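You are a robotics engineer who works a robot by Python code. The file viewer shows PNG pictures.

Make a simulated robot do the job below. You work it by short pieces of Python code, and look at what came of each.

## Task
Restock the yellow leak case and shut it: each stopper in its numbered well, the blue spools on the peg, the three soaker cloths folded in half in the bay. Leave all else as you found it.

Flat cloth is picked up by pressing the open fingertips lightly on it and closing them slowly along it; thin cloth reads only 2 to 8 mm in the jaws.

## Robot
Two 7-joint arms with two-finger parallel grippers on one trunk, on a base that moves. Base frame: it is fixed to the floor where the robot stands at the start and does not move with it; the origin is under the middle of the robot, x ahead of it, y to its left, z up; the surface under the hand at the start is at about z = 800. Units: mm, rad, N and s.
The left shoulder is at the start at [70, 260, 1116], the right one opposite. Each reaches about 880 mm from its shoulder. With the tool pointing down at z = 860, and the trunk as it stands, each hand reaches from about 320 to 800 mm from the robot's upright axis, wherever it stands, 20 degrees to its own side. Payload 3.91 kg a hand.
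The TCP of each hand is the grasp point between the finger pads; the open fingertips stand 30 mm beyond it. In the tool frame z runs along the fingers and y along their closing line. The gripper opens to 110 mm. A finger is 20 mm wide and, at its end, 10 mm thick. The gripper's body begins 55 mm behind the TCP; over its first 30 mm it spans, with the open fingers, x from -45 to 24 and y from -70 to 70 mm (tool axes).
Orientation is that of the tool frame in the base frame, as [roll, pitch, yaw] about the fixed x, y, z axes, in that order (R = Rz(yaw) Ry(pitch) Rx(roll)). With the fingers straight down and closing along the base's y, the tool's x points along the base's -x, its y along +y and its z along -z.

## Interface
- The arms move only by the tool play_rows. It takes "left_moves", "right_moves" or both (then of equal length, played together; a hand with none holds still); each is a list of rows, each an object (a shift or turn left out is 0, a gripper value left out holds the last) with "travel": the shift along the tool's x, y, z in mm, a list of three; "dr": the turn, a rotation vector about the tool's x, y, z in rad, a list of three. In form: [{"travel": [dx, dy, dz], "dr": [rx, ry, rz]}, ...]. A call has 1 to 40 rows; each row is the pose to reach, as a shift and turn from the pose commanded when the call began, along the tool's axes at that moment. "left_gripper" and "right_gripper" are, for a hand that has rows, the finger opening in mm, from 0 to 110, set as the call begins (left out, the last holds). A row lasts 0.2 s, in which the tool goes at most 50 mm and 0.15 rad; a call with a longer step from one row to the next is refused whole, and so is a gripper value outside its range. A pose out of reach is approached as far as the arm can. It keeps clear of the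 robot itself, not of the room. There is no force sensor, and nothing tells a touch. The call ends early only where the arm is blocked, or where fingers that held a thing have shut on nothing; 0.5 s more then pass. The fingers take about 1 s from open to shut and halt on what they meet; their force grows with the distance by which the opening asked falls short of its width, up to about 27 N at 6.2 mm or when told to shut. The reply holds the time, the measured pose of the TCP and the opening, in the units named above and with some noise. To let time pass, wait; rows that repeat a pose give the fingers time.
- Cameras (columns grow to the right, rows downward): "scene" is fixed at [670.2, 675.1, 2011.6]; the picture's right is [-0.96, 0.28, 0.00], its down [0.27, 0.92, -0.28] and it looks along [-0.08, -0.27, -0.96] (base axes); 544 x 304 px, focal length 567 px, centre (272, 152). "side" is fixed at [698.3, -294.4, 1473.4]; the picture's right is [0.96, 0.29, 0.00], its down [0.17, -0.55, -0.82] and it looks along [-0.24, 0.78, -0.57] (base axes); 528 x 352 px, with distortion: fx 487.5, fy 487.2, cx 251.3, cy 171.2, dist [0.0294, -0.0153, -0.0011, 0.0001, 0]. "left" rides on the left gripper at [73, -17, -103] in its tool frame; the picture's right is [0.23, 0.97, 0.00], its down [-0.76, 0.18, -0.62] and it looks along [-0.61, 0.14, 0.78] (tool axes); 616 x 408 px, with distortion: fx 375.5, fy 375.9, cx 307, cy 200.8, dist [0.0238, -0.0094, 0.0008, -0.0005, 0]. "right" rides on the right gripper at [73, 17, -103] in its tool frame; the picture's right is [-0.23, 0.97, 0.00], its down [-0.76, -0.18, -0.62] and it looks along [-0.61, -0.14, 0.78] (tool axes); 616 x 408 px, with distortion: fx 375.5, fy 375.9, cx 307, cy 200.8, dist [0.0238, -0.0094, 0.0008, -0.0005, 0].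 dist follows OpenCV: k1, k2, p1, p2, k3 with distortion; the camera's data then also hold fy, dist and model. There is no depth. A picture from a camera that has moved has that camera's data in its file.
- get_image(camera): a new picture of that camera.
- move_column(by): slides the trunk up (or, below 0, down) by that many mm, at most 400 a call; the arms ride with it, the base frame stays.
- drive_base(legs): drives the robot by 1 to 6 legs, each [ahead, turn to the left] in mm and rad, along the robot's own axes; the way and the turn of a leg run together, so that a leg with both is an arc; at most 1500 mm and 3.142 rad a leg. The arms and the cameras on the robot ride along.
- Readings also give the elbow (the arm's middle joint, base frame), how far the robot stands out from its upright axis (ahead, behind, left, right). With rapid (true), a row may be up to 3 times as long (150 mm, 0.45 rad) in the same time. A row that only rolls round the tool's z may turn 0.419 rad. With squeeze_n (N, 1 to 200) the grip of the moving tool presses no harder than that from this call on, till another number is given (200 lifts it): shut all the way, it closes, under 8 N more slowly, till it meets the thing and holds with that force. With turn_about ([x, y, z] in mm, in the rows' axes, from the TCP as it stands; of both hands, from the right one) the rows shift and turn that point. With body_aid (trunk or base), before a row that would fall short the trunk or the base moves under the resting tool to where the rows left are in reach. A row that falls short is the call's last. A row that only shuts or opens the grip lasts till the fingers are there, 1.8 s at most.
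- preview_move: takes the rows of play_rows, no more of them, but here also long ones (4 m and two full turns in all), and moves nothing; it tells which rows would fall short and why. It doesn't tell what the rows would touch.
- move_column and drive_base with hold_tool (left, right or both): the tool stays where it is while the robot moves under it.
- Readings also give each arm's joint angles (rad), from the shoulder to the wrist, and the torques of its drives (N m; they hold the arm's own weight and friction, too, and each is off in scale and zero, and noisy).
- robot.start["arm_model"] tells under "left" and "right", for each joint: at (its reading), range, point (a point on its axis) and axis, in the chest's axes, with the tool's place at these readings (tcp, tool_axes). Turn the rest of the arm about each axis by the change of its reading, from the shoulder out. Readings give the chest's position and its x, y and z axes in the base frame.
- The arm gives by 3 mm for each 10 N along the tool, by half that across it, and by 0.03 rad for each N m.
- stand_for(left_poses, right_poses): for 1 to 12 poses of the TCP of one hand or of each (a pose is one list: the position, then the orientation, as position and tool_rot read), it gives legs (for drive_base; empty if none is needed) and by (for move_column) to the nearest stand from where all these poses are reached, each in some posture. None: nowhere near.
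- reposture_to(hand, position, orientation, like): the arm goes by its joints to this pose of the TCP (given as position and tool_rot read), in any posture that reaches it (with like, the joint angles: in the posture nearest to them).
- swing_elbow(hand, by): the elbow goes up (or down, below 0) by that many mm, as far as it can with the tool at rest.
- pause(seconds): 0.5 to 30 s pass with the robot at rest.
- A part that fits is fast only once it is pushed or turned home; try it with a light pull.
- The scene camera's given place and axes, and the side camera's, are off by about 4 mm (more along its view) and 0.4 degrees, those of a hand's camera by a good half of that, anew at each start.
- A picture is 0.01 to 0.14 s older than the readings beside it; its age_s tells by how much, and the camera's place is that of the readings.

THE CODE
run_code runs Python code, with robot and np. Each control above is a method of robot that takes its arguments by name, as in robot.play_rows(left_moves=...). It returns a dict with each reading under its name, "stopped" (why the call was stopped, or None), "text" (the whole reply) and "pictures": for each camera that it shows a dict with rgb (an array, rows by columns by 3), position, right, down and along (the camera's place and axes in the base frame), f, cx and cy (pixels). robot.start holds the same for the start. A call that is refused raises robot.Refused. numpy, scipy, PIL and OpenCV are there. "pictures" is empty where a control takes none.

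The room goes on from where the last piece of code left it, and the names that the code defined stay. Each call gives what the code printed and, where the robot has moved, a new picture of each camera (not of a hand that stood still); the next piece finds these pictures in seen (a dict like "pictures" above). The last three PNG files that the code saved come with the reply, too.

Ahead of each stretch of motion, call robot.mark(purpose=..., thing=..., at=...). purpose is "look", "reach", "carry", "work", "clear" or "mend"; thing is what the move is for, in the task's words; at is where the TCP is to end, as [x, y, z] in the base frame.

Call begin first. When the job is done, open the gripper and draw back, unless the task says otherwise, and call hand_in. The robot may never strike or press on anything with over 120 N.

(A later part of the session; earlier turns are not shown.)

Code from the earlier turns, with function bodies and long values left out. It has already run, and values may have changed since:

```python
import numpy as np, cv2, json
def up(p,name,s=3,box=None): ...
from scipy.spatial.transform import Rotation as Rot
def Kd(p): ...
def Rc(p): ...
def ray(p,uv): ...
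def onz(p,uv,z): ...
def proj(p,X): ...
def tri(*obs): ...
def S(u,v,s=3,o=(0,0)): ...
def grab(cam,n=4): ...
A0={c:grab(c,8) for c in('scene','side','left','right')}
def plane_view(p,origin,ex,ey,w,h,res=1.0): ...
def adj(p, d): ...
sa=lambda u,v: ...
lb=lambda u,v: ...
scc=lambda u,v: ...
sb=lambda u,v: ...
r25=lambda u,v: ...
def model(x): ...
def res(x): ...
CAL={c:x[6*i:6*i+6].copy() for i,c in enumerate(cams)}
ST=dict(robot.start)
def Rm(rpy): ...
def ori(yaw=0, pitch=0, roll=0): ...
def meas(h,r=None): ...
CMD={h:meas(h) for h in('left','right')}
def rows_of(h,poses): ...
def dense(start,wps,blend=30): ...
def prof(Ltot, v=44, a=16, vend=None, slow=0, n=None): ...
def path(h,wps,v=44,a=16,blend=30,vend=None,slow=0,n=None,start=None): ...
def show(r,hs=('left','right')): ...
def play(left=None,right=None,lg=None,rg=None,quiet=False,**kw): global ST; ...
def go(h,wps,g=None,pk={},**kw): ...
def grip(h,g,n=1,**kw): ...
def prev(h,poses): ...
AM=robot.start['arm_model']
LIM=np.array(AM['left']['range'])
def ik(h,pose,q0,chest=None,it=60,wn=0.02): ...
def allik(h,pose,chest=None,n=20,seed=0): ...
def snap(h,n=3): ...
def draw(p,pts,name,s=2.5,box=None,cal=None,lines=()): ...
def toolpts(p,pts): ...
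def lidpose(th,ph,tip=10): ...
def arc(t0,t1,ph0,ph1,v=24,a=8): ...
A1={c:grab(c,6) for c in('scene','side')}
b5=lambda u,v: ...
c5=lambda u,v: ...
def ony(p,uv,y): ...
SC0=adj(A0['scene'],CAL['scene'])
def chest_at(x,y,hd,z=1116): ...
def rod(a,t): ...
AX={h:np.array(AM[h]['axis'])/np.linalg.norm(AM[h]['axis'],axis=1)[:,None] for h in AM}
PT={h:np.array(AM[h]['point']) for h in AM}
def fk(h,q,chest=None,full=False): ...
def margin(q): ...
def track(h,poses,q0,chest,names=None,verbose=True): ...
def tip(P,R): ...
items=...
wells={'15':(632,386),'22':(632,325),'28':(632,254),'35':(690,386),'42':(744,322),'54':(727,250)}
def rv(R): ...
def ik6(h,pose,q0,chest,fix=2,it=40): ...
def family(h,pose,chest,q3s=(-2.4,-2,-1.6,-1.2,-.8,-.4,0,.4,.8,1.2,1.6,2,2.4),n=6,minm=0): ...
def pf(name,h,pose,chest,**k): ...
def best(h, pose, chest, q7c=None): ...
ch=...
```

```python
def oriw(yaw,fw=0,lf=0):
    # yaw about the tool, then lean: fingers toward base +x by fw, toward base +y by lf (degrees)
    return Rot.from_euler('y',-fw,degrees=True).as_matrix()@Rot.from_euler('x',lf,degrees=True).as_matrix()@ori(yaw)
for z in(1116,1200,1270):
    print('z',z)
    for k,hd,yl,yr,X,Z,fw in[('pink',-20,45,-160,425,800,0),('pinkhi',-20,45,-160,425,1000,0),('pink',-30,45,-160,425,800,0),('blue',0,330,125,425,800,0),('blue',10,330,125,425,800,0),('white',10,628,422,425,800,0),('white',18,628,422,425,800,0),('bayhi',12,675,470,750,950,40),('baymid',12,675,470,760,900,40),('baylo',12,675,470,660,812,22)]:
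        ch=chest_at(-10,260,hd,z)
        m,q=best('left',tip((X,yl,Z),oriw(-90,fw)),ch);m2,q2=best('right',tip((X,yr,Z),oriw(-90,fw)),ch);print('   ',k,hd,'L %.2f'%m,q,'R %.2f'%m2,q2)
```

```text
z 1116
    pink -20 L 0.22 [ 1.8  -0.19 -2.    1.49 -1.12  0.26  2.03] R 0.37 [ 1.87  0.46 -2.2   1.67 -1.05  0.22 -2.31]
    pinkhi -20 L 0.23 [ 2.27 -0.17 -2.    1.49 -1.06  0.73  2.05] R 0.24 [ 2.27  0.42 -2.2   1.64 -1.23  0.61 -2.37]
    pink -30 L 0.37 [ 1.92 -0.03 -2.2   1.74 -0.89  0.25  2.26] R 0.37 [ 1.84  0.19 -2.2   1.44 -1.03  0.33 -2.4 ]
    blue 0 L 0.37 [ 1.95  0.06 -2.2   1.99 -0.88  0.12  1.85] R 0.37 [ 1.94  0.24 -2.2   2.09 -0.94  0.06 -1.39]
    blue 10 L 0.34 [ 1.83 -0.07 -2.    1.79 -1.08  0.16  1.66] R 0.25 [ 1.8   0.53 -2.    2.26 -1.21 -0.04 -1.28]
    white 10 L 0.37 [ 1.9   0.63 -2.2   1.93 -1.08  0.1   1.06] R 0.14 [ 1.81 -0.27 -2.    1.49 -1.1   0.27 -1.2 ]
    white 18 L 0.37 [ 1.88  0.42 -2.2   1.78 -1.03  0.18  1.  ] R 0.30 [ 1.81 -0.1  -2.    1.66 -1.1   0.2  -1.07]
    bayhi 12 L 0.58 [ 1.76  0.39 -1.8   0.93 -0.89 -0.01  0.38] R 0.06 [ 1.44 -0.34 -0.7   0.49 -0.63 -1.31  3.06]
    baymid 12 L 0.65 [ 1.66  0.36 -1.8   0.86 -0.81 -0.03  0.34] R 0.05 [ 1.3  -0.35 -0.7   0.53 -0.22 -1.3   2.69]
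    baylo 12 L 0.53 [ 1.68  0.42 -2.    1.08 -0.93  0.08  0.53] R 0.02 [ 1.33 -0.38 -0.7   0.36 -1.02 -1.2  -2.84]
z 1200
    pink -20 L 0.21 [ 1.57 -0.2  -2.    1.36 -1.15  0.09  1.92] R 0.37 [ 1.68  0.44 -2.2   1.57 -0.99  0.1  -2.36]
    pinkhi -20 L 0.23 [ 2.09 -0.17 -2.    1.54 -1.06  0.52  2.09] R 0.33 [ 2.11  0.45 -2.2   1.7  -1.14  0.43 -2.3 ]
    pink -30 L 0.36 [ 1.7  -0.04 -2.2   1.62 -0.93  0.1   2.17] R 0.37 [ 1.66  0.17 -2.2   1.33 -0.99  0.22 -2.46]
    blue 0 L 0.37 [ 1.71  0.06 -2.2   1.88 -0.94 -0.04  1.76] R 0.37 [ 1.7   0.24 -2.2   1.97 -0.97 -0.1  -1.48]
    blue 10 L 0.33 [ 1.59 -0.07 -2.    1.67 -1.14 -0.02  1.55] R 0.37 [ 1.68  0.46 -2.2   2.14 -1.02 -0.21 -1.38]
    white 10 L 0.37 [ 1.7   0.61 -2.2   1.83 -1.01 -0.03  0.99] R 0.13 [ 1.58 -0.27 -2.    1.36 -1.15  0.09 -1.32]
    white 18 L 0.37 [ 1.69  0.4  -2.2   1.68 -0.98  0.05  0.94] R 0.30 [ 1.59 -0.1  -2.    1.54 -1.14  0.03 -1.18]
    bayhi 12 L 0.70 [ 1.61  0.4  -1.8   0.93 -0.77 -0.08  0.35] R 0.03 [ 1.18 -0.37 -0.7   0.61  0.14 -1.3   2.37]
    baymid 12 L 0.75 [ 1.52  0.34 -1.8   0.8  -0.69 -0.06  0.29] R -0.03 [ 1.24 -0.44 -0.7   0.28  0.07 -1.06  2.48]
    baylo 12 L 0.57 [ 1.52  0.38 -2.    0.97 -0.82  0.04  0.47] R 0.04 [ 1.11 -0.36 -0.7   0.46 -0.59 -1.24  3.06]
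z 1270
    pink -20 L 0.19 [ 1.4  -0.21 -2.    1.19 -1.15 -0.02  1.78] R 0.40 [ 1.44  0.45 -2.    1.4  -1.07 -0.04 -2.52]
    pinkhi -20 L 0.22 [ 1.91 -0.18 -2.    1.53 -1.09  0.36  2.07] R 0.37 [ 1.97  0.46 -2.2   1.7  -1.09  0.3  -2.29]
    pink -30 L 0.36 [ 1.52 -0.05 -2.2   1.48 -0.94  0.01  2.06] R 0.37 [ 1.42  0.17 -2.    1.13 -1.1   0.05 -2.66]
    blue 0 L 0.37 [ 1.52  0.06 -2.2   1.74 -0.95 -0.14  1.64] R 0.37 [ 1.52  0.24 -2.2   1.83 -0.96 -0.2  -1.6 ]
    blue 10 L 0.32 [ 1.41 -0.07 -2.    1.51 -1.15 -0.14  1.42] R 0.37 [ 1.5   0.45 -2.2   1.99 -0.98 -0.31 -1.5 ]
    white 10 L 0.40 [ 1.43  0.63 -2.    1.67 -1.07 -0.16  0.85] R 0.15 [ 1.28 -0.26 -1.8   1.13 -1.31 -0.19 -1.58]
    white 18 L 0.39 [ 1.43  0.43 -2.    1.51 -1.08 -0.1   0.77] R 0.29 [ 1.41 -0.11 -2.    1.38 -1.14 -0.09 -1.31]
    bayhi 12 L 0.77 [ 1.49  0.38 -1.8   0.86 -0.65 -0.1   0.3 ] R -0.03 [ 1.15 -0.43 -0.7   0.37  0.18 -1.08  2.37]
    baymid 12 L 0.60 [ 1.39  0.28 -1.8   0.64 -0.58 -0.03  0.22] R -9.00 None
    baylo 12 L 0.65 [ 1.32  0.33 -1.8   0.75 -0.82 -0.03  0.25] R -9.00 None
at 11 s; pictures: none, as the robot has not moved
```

```python
robot.mark(purpose='clear',thing='lid of the leak case',at=[520.,440.,1080.])
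r=grip('left',100)
p,R=CMD['left']
lp=path('left',[(p-R[:,2]*70,R),(np.array([520,440,1080.]),ori(-15,20))],v=42,a=14,blend=40)
pr,Rr=CMD['right'];n=len(lp);print(n)
ang=prof(272,v=23,a=12,n=max(n,14))
print(np.diff(np.r_[0,ang]).max())
rp=[(pr,Rr@Rot.from_euler('z',t,degrees=True).as_matrix()) for t in ang]
prev('left',lp);prev('right',rp)
up(grab('side',3),'a.png',4,(240,40,528,352))
```

```text
left [ 819.8  464.4 1072.9] err [ 0.11 -0.1   0.32] [-0.25 -0.02 -0.04] gap 99.9 q [-1.049, 2.522, 0.606, 1.061, -0.269, 0.086, 2.318] tq [20.86, 5.63, 5.13, -5.26, 1.36, -0.43, 0.12] elb [359.0, 466.0, 1253.0]
t 11.8 stopped None chest [0.2, 0.3, 1116.1]
10
21.274593778708095
every row is in reach
right hand would fall short: row 10, 11, 12, 13, 14 (row 10: joint 3, 7 at its end (1 is at the shoulder); short by 1.0 mm and 2.286 rad; another posture of the arm reaches the last pose; with body_aid the robot looks for a place from which the rows are in reach)
at 12 s; pictures: scene, left, side, a.png
```

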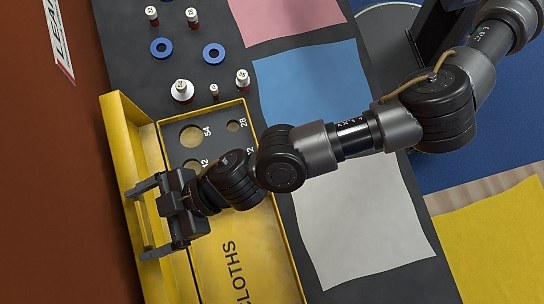

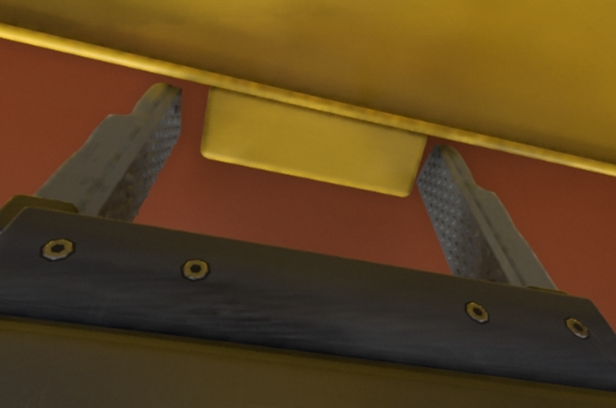

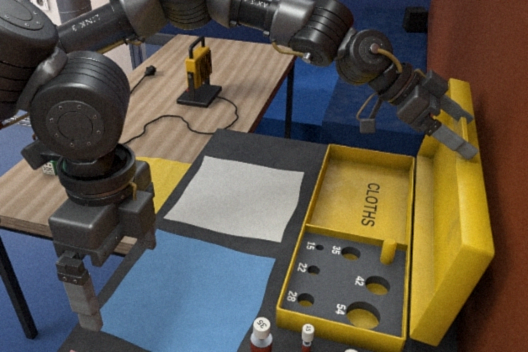

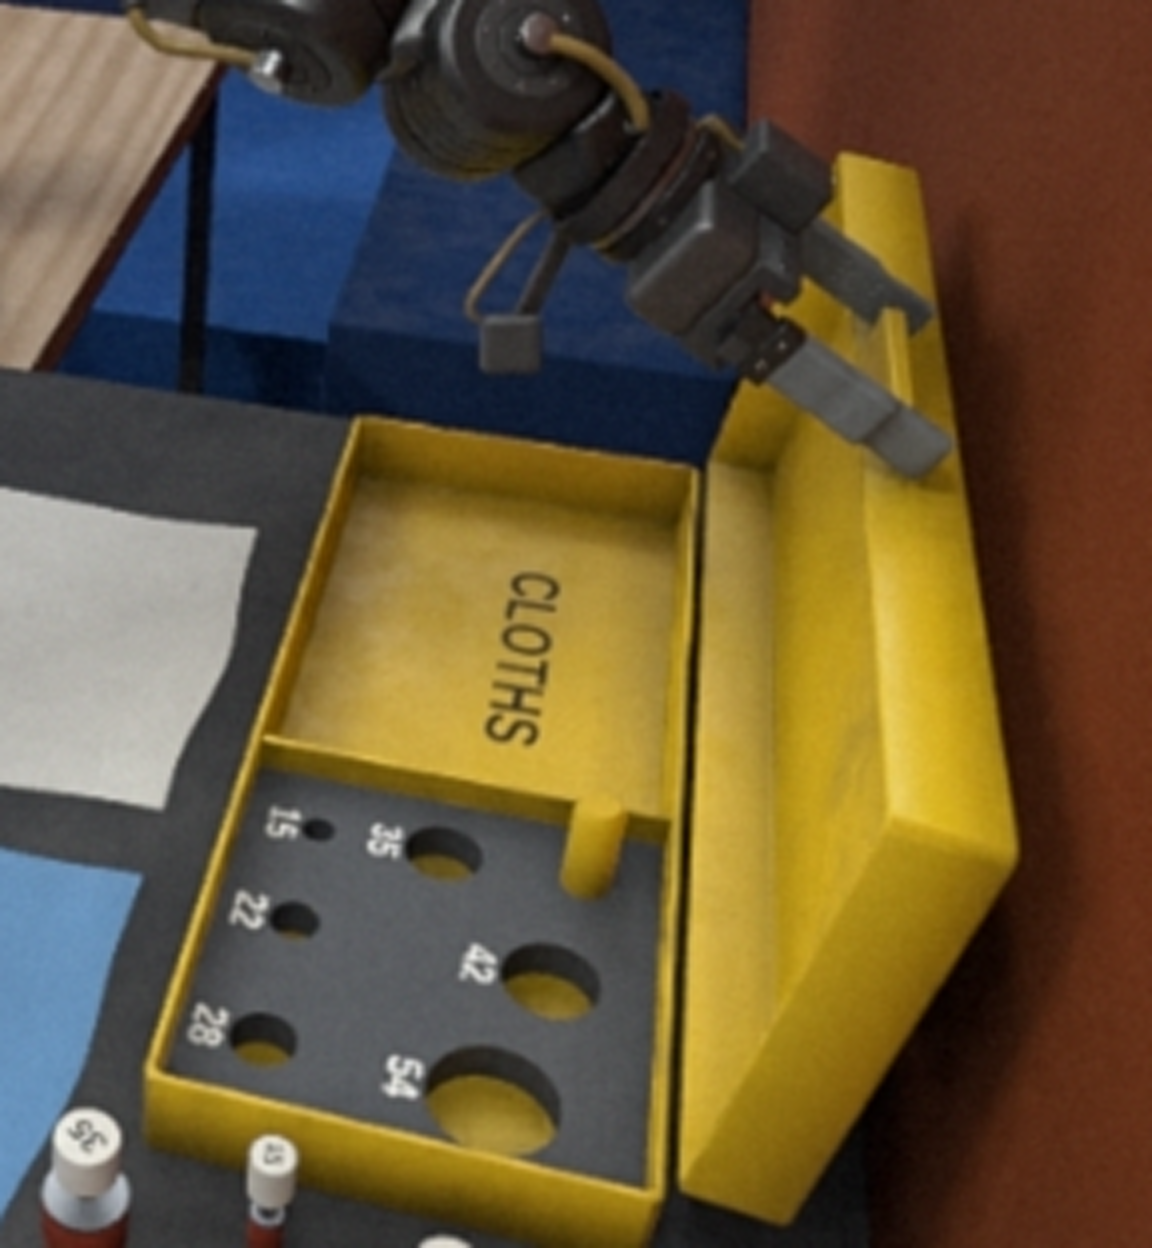

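```python
def rows_of(h,poses):
    p0,R0=CMD[h];out=[];last=np.zeros(3)
    for p,R in poses:
        w=Rot.from_matrix(R0.T@R).as_rotvec();a=np.linalg.norm(w)
        if a>1e-6:
            w2=w*(1-2*np.pi/a)
            if np.linalg.norm(w2-last)<np.linalg.norm(w-last): w=w2
        last=w;out.append({'travel':[float(v) for v in R0.T@(np.array(p)-p0)],'dr':[float(v) for v in w]})
    return out
lp=path('left',[(p-R[:,2]*70,R),(np.array([520,440,1080.]),ori(-15,20))],v=42,a=14,blend=40,n=14)
t=prev('right',rp)
if 'every row' in t['text']:
    r=play(left=lp,right=rp)
```

```text
every row is in reach
left [ 520.3  440.2 1079.9] err [ 0.3  0.2 -0.1] [-0.11 -0.09  0.27] gap 99.9 q [-0.356, 2.353, 0.349, 1.855, -0.85, 0.471, 2.197] tq [10.83, 11.69, 6.23, -4.25, 0.44, -0.03, 0.03] elb [193.0, 521.0, 1363.0]
right [ 457.    21.9 1087.1] err [0.2 0.2 0.3] [-0.09 -0.2  -0.1 ] gap 110.0 q [2.327, -0.061, -1.841, 1.578, -1.243, 0.749, 1.7] tq [16.85, 7.22, 8.18, -6.94, 0.08, 0.16, 0.27] elb [349.0, -207.0, 1368.0]
t 15.0 stopped None chest [0.4, 0.4, 1116.3]
at 15 s; pictures: scene, right, left, side
```

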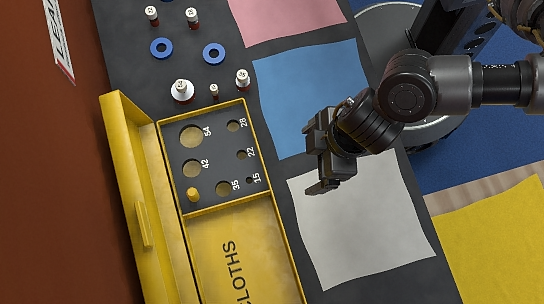

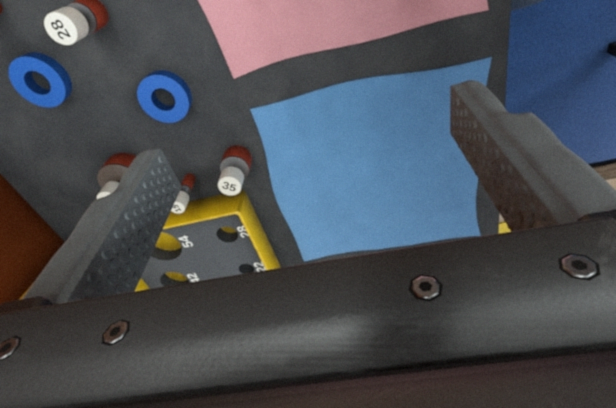

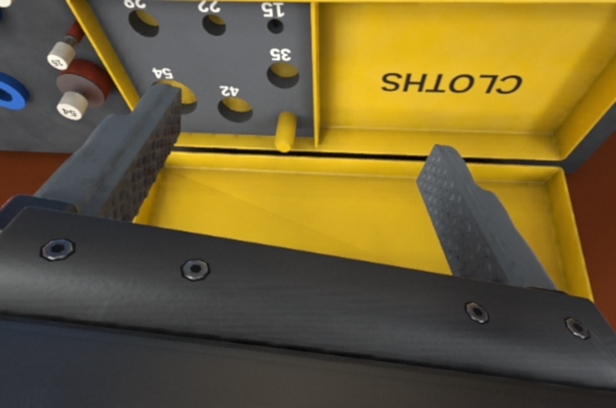

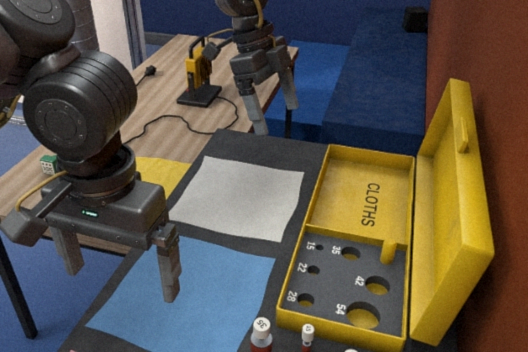

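```python
L5=snap('left',5);R1=snap('right',5)
A2={c:grab(c,8) for c in('scene','side')}
ch0=chest_at(0,0,0)
PL=(np.array([420,340,1020.]),ori(-55,0))
pf('park','left',PL,ch0,q3s=(-2.4,-2.2,-2,-1.8))
up(L5,'a.png',3,(0,0,616,240));up(A2['scene'],'b.png',7,(140,90,290,240))
print(robot.stand_for(left_poses=[[750,675,930,*Rot.from_matrix(oriw(-90,40)).as_euler('xyz')],[650,675,840,*Rot.from_matrix(oriw(-90,22)).as_euler('xyz')]],right_poses=[[750,470,930,*Rot.from_matrix(oriw(90,40)).as_euler('xyz')],[650,470,840,*Rot.from_matrix(oriw(90,22)).as_euler('xyz')]]))
```

```text
park
     [ 2.57  0.76 -2.4   2.19 -1.14  0.51  1.86] m 0.17 [ 247.  505. 1347.]
     [ 2.45  0.83 -2.2   2.18 -1.3   0.5   1.85] m 0.16 [ 259.  521. 1317.]
     [ 2.33  0.87 -2.    2.18 -1.45  0.48  1.84] m 0.02 [ 271.  532. 1289.]
{'stopped': None, 'text': 'legs: [[0.0, 0.588], [270.4, 0.0], [0.0, -0.065]]\nby: 0.0', 'legs': [[0.0, 0.588], [270.4, 0.0], [0.0, -0.065]], 'by': 0.0, 'pictures': {}}
at 15 s; pictures: scene, side, a.png, b.png
```

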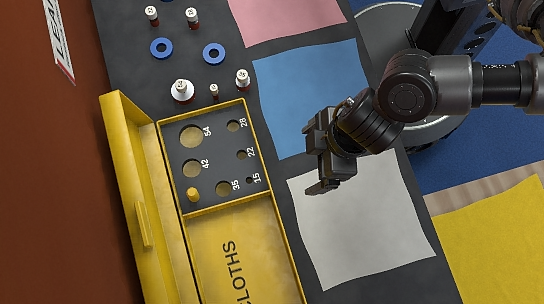

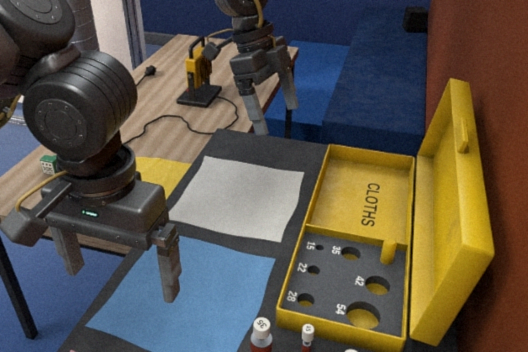

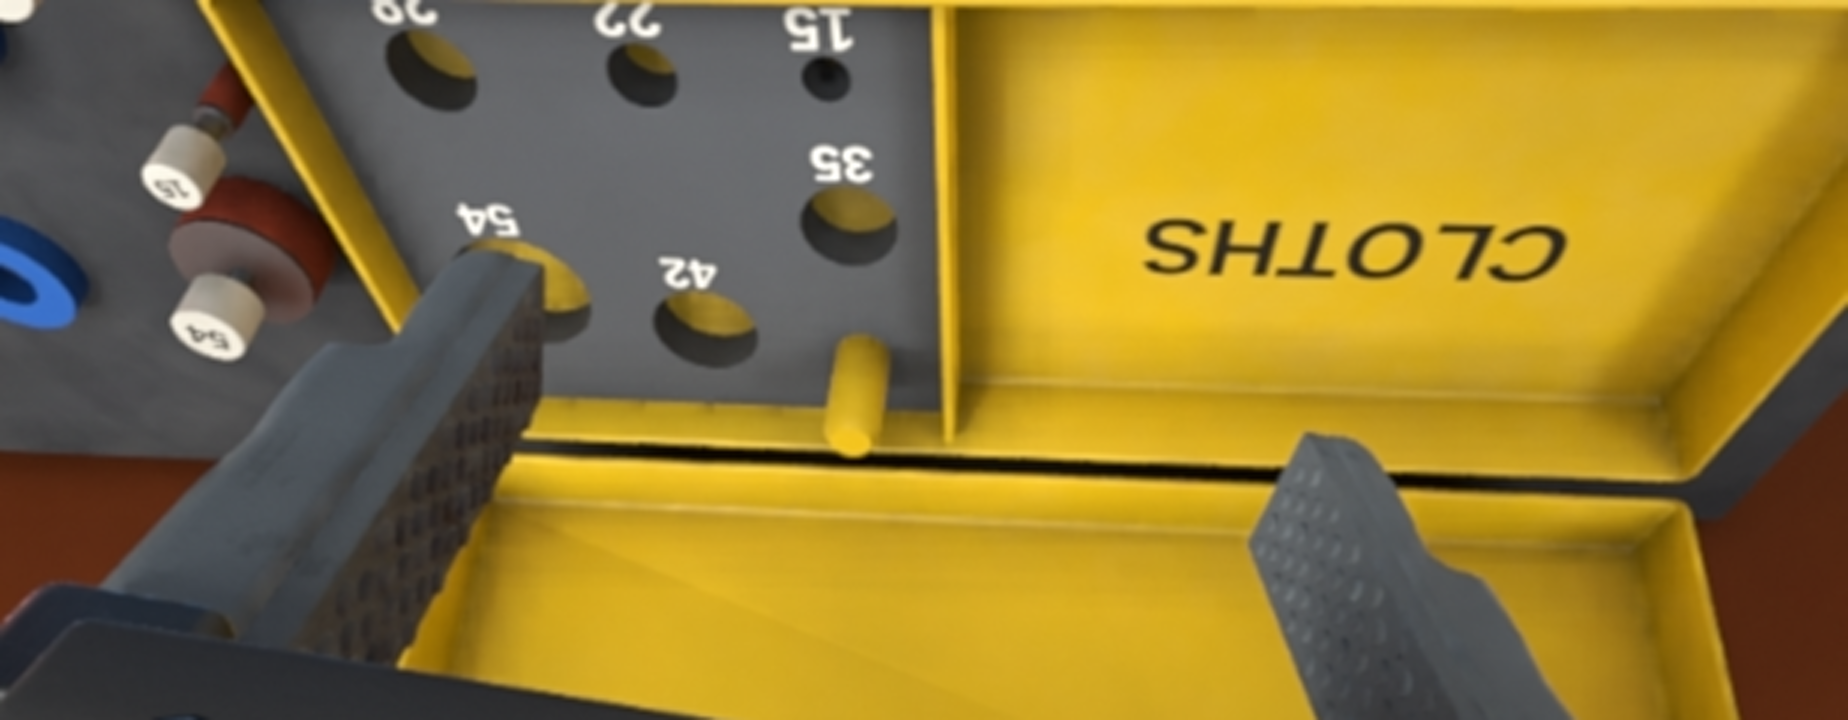

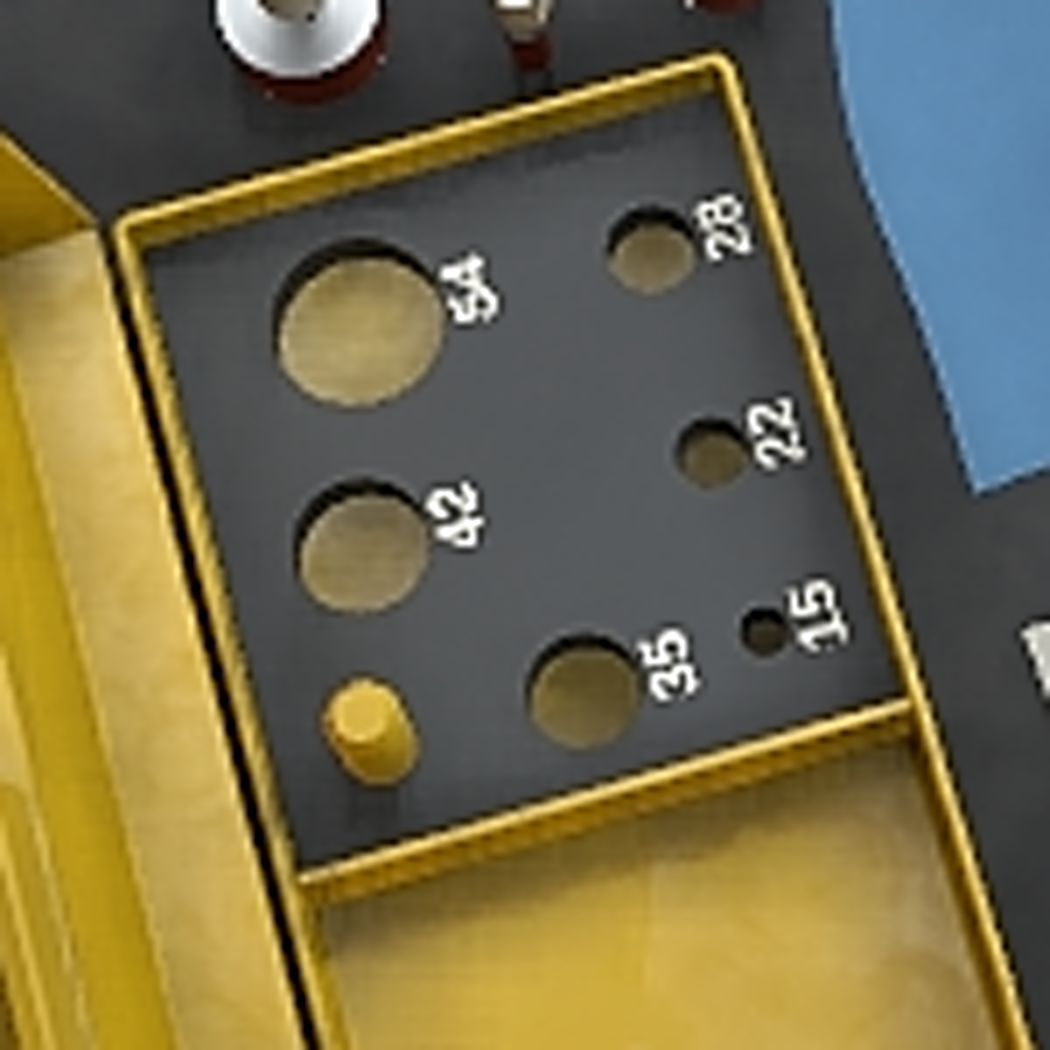

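```python
PL=(np.array([470,290,1010.]),ori(-55,0))
qs=family('left',PL,ch0,q3s=(-2.25,));print(qs)
qL=qs[0];q0=np.array(ST['left_joint angles'])
for t in np.linspace(0,1,9):
    P,R,pts,_=fk('left',q0+(qL-q0)*t,ch0,True);print(P.round(),R[:,2],pts[3].round())
```

```text
[array([ 2.38,  0.63, -2.25,  2.03, -1.16,  0.5 ,  1.89])]
[ 520.  440. 1080.] [ 0.33 -0.09 -0.94] [ 193.  521. 1363.]
[ 457.  534. 1069.] [ 0.4  -0.14 -0.9 ] [ 104.  579. 1319.]
[ 419.  553. 1013.] [ 0.43 -0.3  -0.85] [  59.  618. 1241.]
[421. 506. 954.] [ 0.39 -0.5  -0.77] [  69.  637. 1158.]
[443. 420. 923.] [ 0.28 -0.66 -0.7 ] [ 126.  635. 1102.]
[460. 329. 923.] [ 0.1  -0.71 -0.7 ] [ 207.  613. 1095.]
[463. 265. 938.] [-0.05 -0.6  -0.8 ] [ 280.  575. 1142.]
[464. 252. 962.] [-0.09 -0.35 -0.93] [ 319.  523. 1230.]
[ 470.  290. 1010.] [ 0. -0. -1.] [ 305.  463. 1334.]
at 15 s; pictures: none, as the robot has not moved
```

```python
robot.mark(purpose='clear',thing='lid of the leak case',at=[470.,290.,1010.])
def rpy(R): return [float(v) for v in Rot.from_matrix(R).as_euler('xyz')]
try:
    r=robot.reposture_to(hand='left',position=[float(v) for v in PL[0]],orientation=rpy(PL[1]),like=[float(v) for v in qL]);ST=r
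    CMD['left']=PL;show(r);print(r['stands out'])
except robot.Refused as e: print('refused',e)
```

```text
left [ 470.1  290.7 1009.8] err [ 0.1  0.7 -0.2] [-0.04 -0.14  0.02] gap 99.9 q [2.346, 0.649, -2.187, 2.026, -1.216, 0.487, 1.885] tq [14.81, -4.08, 6.21, -2.5, -0.19, 0.11, 0.13] elb [309.0, 469.0, 1325.0]
right [ 456.6   21.7 1087. ] err [-0.2  0.   0.2] [-0.09 -0.2   0.19] gap 110.0 q [2.337, -0.063, -1.855, 1.581, -1.223, 0.757, 1.702] tq [17.43, 7.05, 8.01, -7.15, 0.15, 0.14, 0.3] elb [347.0, -207.0, 1370.0]
t 20.6 stopped None chest [0.1, 0.2, 1116.1]
[530.0, 280.0, 550.0, 320.0]
at 21 s; pictures: scene, left, side
```

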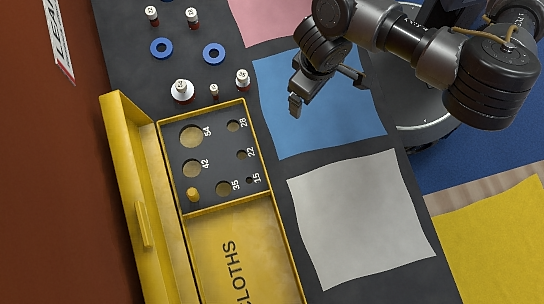

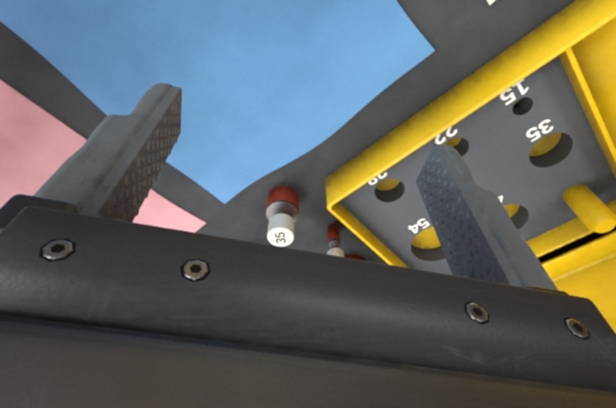

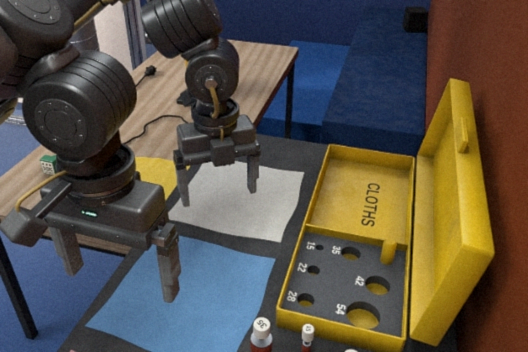

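```python
L6=snap('left',4)
def resync(r):
    global ST
    ST=r
    for h in CMD: CMD[h]=meas(h,r)
def drive(legs,**k):
    r=robot.drive_base(legs=legs,**k);resync(r);print(r['robot x, y, heading'],r['stopped'],r['clock'],r['chest position'])
    if r['stopped']:print(r['text'])
    return r
robot.mark(purpose='reach',thing='stoppers',at=[582.,158.,880.])
r=drive([[0,np.radians(91)]])
show(r)
```

```text
[0.5, -0.0, 1.583] None 25.0 [0.3, 0.2, 1116.1]
left [-295.1  466.4 1010.1] err [0. 0. 0.] [0. 0. 0.] gap 99.9 q [2.346, 0.651, -2.183, 2.028, -1.218, 0.487, 1.887] tq [14.99, -3.0, 5.71, -3.0, -0.18, 0.18, 0.08] elb [-473.0, 303.0, 1325.0]
right [ -26.1  456.6 1087.3] err [0. 0. 0.] [0. 0. 0.] gap 110.0 q [2.337, -0.061, -1.855, 1.581, -1.225, 0.757, 1.7] tq [16.96, 7.04, 8.3, -7.19, 0.18, 0.12, 0.33] elb [203.0, 349.0, 1370.0]
t 25.0 stopped None chest [0.3, 0.2, 1116.1]
at 25 s; pictures: scene, right, left, side
```

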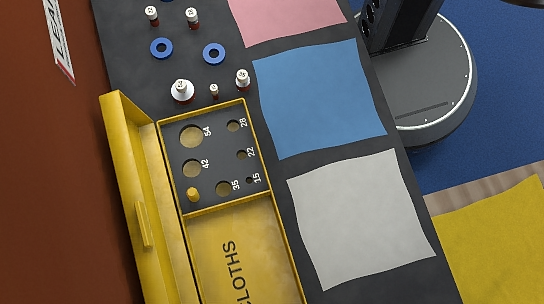

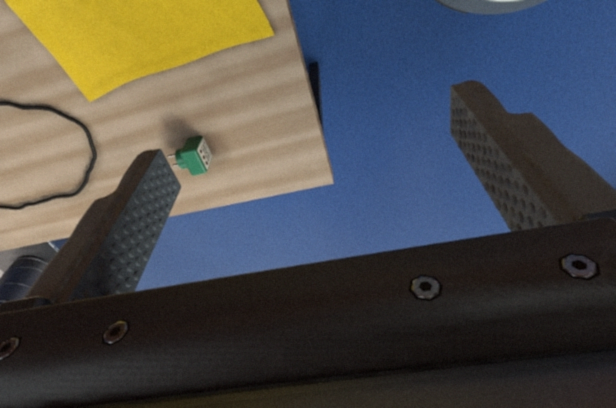

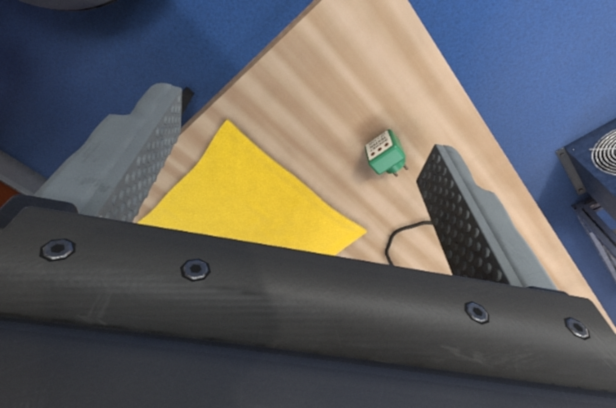

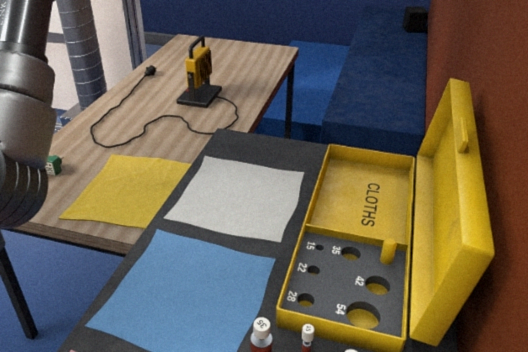

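```python
A3={c:grab(c,8) for c in('scene','side')}
Lx=grab('left',3);Rx=grab('right',2)
up(Lx,'a.png',3,(0,0,400,260))
for uv in[(188,93),(2,152),(30,180),(60,110),(10,60),(10,120)]: print(uv,onz(Lx,uv,0))
print('ycorner',tri((Lx,(226,119)),(SC0,S(1611,519))) ,tri((Lx,(366,232)),(Rx,(90,100))))
print('tablecorner',onz(Rx,(333,184),612),onz(Rx,(290,0),612))
```

```text
(188, 93) [235.34 517.79   0.  ]
(2, 152) [875.68 234.47   0.  ]
(30, 180) [922.14 348.49   0.  ]
(60, 110) [582.08 288.72   0.  ]
(10, 60) [539.62 120.7    0.  ]
(10, 120) [733.93 201.36   0.  ]
ycorner (array([-88.38, 520.95, 602.86]), array([0.48, 0.48])) (array([-109.85,  844.36,  604.7 ]), array([1.58, 1.58]))
tablecorner [-368.88  496.21  612.  ] [-49.26 488.49 612.  ]
at 25 s; pictures: a.png
```

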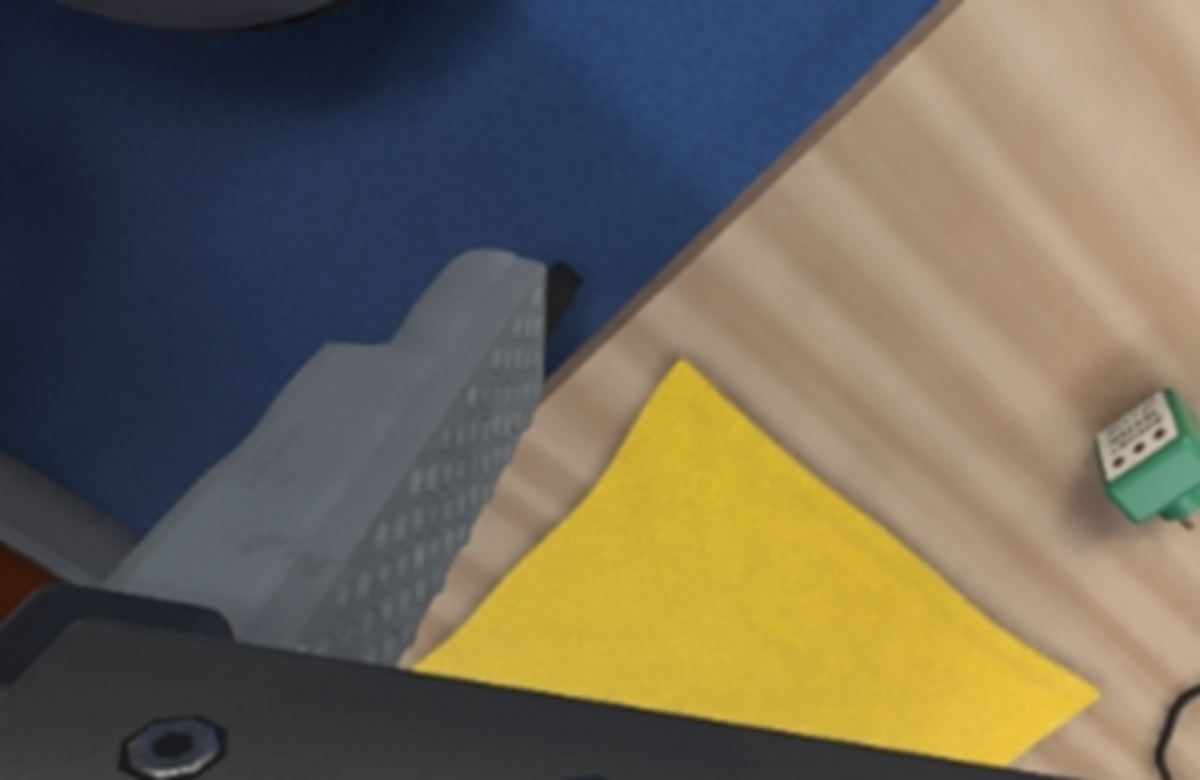

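```python
r=drive([[265,0],[0,np.radians(38)-1.583]])
show(r)
```

```text
[-3.9, 263.4, 0.677] None 29.4 [-3.4, 265.3, 1116.1]
left [ 181.5  785.3 1009.7] err [0. 0. 0.] [0. 0. 0.] gap 99.9 q [2.344, 0.651, -2.183, 2.028, -1.218, 0.487, 1.887] tq [14.81, -3.57, 5.72, -2.91, -0.02, 0.16, 0.16] elb [-56.0, 824.0, 1324.0]
right [ 339.5  568.  1086.9] err [0. 0. 0.] [0. 0. 0.] gap 110.0 q [2.335, -0.061, -1.855, 1.581, -1.225, 0.756, 1.7] tq [17.34, 6.81, 7.99, -7.4, 0.08, 0.18, 0.25] elb [397.0, 321.0, 1370.0]
t 29.4 stopped None chest [-3.4, 265.3, 1116.1]
at 29 s; pictures: scene, right, left, side
```

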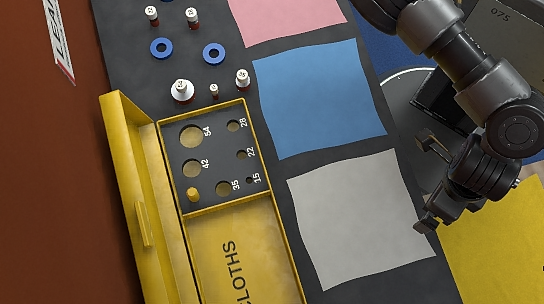

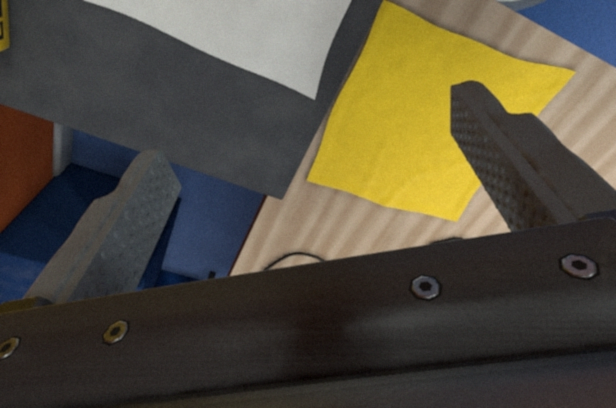

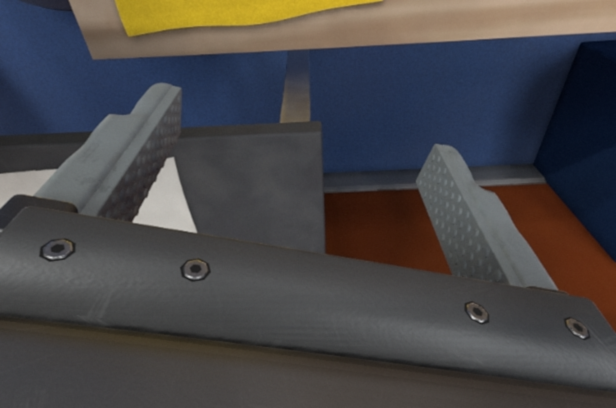

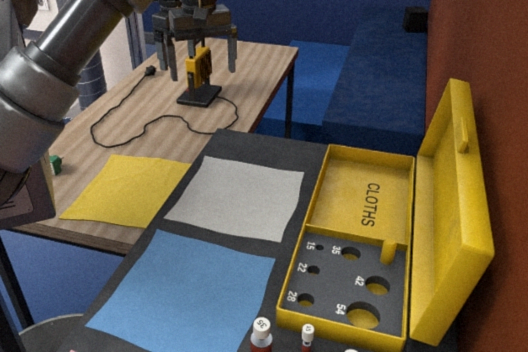

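```python
RR0=adj(A0['right'],CAL['right'])
print('22',onz(SC0,sb(124,62),862),'42',onz(RR0,r25(547,466),862),'spC',onz(RR0,r25(595,563),813.5))
STP={'35':np.array([581.6,157.6]),'15':np.array([649.7,169.4]),'54':np.array([717.7,141.3]),'28':np.array([651.9,-24.6]),'22':onz(SC0,sb(124,62),862)[:2],'42':onz(RR0,r25(547,466),862)[:2]}
SPL={'A':np.array([626.1,65.8]),'B':np.array([740.7,16.6]),'C':onz(RR0,r25(595,563),813.5)[:2]}
WEL={'15':np.array([632.,385]),'22':np.array([632.,324.5]),'28':np.array([632.,254]),'35':np.array([690.4,385.5]),'42':np.array([744.5,321.5]),'54':np.array([727.4,249.7])}
for z in(1116,1170,1220):
    ch=chest_at(-3.4,265.3,38.8,z);print(z)
    for k,P in [('p'+k,(*v,848)) for k,v in STP.items()]+[('h'+k,(*v,915)) for k,v in STP.items() if k in('35','42')]+[('s'+k,(*v,803)) for k,v in SPL.items()]+[('w'+k,(*v,852)) for k,v in WEL.items() if k in('42','15')]+[('peg',(752,384,828)),('peghi',(752,384,885))]:
        m,q=best('right',tip(P,ori(45,0)),ch);print('   ',k,'%.2f'%m,q)
```

```text
22 [739.25 -54.94 862.  ] 42 [ 595.31 -109.69  862.  ] spC [ 693.28 -130.74  813.5 ]
1116
    p35 0.17 [ 2.26  1.16 -2.4   2.17 -1.28  0.12  2.38]
    p15 0.17 [ 2.19  1.07 -2.4   1.88 -1.23  0.19  2.18]
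    p54 0.17 [ 2.13  1.05 -2.4   1.56 -1.25  0.27  1.9 ]
    p28 -0.19 [ 0.79  1.59 -0.7   1.74 -1.66  0.03  1.61]
    p22 -0.01 [ 2.26  1.37 -2.4   1.23 -1.48  0.17  1.28]
    p42 0.23 [ 0.7   1.94 -1.    1.89 -1.23  0.19  1.53]
    h35 0.08 [ 2.47  1.13 -2.4   2.18 -1.39  0.28  2.39]
    h42 -0.33 [ 1.25  1.83 -1.    1.82 -1.8   0.14  1.46]
    sA 0.11 [ 2.22  1.4  -2.4   1.95 -1.36  0.02  1.97]
    sB 0.17 [ 2.08  1.26 -2.4   1.36 -1.26  0.21  1.54]
    sC 0.06 [ 0.52  1.64 -0.7   1.32 -1.41  0.11  1.18]
    w15 0.32 [ 1.96  0.56 -2.2   1.6  -1.15  0.32  2.47]
    w42 0.21 [ 1.88  0.62 -2.2   1.16 -1.26  0.41  1.98]
    peg 0.21 [ 1.76  0.42 -2.2   0.86 -1.25  0.49  1.93]
    peghi 0.17 [ 1.92  0.39 -2.4   0.94 -1.18  0.66  2.01]
1170
    p35 0.19 [ 1.96  1.2  -2.2   2.13 -1.27 -0.02  2.34]
    p15 0.23 [ 1.93  1.12 -2.2   1.84 -1.24  0.07  2.14]
    p54 0.23 [ 1.89  1.1  -2.2   1.52 -1.24  0.16  1.87]
    p28 0.01 [ 0.58  1.59 -0.7   1.73 -1.45 -0.    1.61]
    p22 0.16 [ 2.1   1.37 -2.4   1.25 -1.3   0.19  1.32]
    p42 0.58 [ 0.36  1.95 -1.    1.88 -0.88  0.16  1.58]
    h35 0.16 [ 2.31  1.16 -2.4   2.18 -1.3   0.15  2.39]
    h42 0.12 [ 0.81  1.93 -1.    1.88 -1.34  0.18  1.51]
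    sA 0.23 [ 1.87  1.4  -2.2   1.89 -1.24 -0.06  1.93]
    sB 0.29 [ 1.79  1.27 -2.2   1.31 -1.18  0.17  1.52]
    sC 0.22 [ 0.36  1.6  -0.7   1.29 -1.25  0.12  1.19]
    w15 0.37 [ 1.85  0.55 -2.2   1.57 -1.09  0.24  2.46]
    w42 0.30 [ 1.78  0.62 -2.2   1.14 -1.17  0.36  2.  ]
    peg 0.30 [ 1.67  0.41 -2.2   0.83 -1.17  0.45  1.94]
    peghi 0.21 [ 1.77  0.42 -2.2   0.86 -1.26  0.49  1.93]
1220
    p35 0.30 [ 1.8   1.18 -2.2   2.07 -1.16 -0.12  2.3 ]
    p15 0.34 [ 1.79  1.1  -2.2   1.79 -1.13  0.01  2.12]
    p54 0.34 [ 1.76  1.08 -2.2   1.48 -1.12  0.13  1.87]
    p28 0.19 [ 1.91  1.56 -2.2   1.69 -1.28 -0.03  1.59]
    p22 0.28 [ 1.78  1.37 -2.2   1.21 -1.19  0.19  1.33]
    p42 0.68 [ 0.2   1.88 -1.    1.83 -0.75  0.11  1.58]
    h35 0.17 [ 2.15  1.16 -2.4   2.15 -1.21  0.03  2.36]
    h42 0.50 [ 0.44  1.96 -1.    1.89 -0.97  0.18  1.57]
    sA 0.37 [ 1.69  1.36 -2.2   1.83 -1.07 -0.1   1.9 ]
    sB 0.37 [ 1.63  1.23 -2.2   1.26 -1.03  0.18  1.54]
    sC 0.39 [ 1.48  1.53 -2.    1.25 -1.08  0.15  1.22]
    w15 0.37 [ 1.74  0.54 -2.2   1.52 -1.04  0.17  2.44]
    w42 0.37 [ 1.68  0.6  -2.2   1.09 -1.09  0.33  2.  ]
    peg 0.36 [ 1.56  0.38 -2.2   0.74 -1.11  0.45  1.93]
    peghi 0.29 [ 1.68  0.42 -2.2   0.84 -1.18  0.46  1.94]
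at 29 s; pictures: none, as the robot has not moved
```

```python
robot.mark(purpose='reach',thing='stopper 35',at=[582.,158.,878.])
r=robot.move_column(by=100);resync(r);print(r['stopped'],r['chest position'])
V1=(np.array([575,255,975.]),ori(48,9))
pth=path('right',[V1])
t=prev('right',pth+[tip((*STP['35'],890),ori(45,0)),tip((*STP['35'],848),ori(45,0))])
if 'every row' in t['text']:
    r=play(right=pth,rg=50);R2=snap('right',5);up(R2,'a.png',2.5)
```

```text
None [-2.7, 265.5, 1216.3]
every row is in reach
right [575.2 254.1 975.1] err [ 0.2 -0.9  0.1] [-0.03  0.15  0.23] gap 50.0 q [2.004, 1.014, -2.1, 2.201, -1.227, -0.037, 2.548] tq [14.47, -4.51, 9.59, -3.08, 0.29, 0.02, 0.31] elb [570.0, -3.0, 1296.0]
t 34.1 stopped None chest [-2.7, 264.7, 1216.2]
at 34 s; pictures: scene, right, left, side, a.png
```

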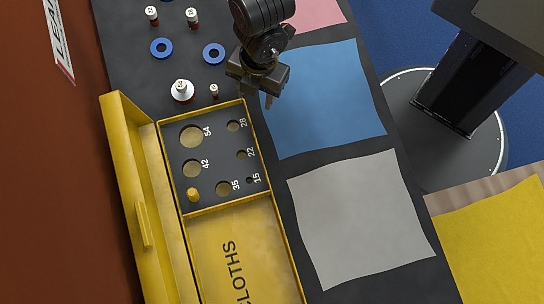

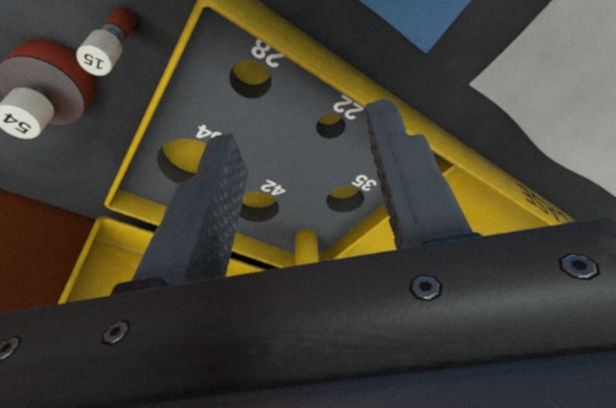

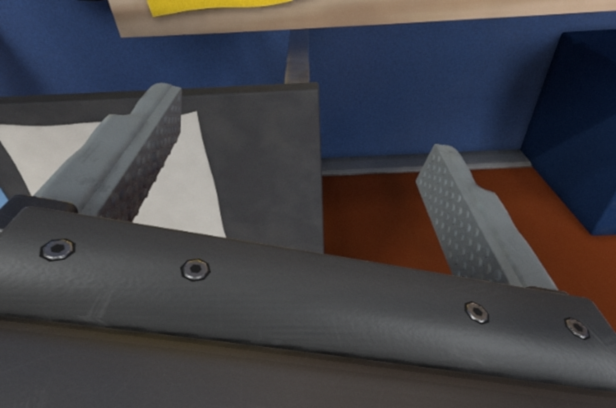

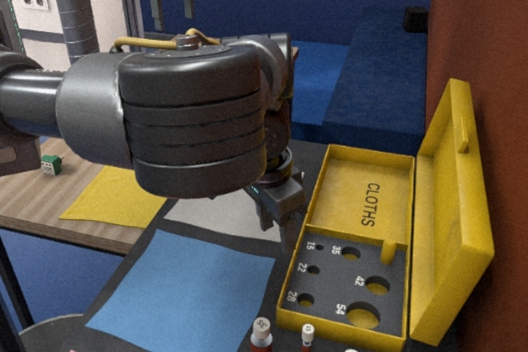

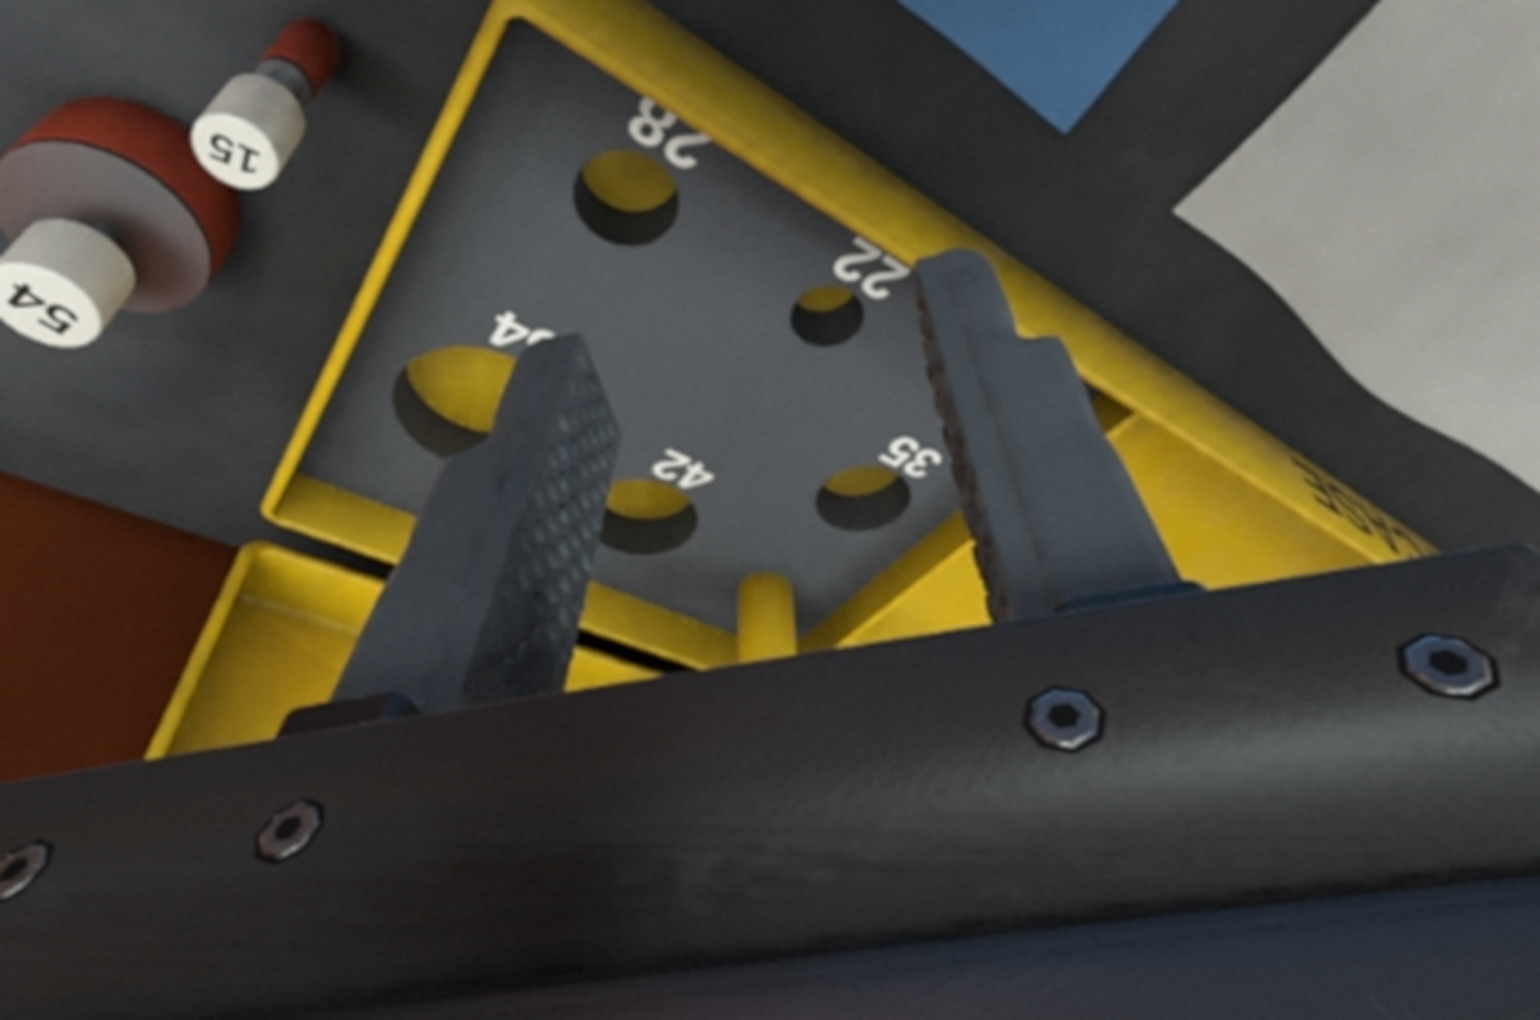

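```python
r=go('right',[tip((*STP['35'],885),ori(45,0))]);R3=snap('right',5)
from scipy.ndimage import map_coordinates, gaussian_filter
def cam(p):
    k=p.get('hand') or p.get('name');return adj(p,CAL[k])
for d in(A0,A1,A2,A3):
    for c in d: d[c]['name']=c
def circ(c,r,n=48,a=None):
    a=np.linspace(0,2*np.pi,n,endpoint=False) if a is None else a
    return np.array(c,float)+r*np.stack([np.cos(a),np.sin(a),0*a],1)
def loop(c,r): 
    q=circ(c,r,40);return list(q)+[q[0]]
WR={'15':8,'22':11.3,'28':14.3,'35':17.8,'42':21.3,'54':27.3};ZP=825.
draw(R3,[],'a.png',3,(100,0,560,280),cal=CAL['right'],lines=[loop((*STP['35'],862),12),loop((*STP['15'],862),8.5)]+[loop((*v,ZP),WR[k]) for k,v in WEL.items()])
draw(R2,[],'b.png',3.5,(0,0,420,280),cal=CAL['right'],lines=[loop((*STP['54'],862),12),loop((*STP['15'],862),8.5)]+[loop((*v,ZP),WR[k]) for k,v in WEL.items()])
```

```text
right [581.5 156.3 915.4] err [-0.1 -1.3  0.4] [0.06 0.06 0.18] gap 50.0 q [1.934, 1.201, -2.206, 2.121, -1.251, -0.04, 2.332] tq [12.93, -4.78, 9.43, -2.04, 0.11, 0.13, 0.35] elb [552.0, -64.0, 1257.0]
t 35.6 stopped None chest [-2.6, 264.9, 1216.8]
at 36 s; pictures: scene, right, side, a.png, b.png
```

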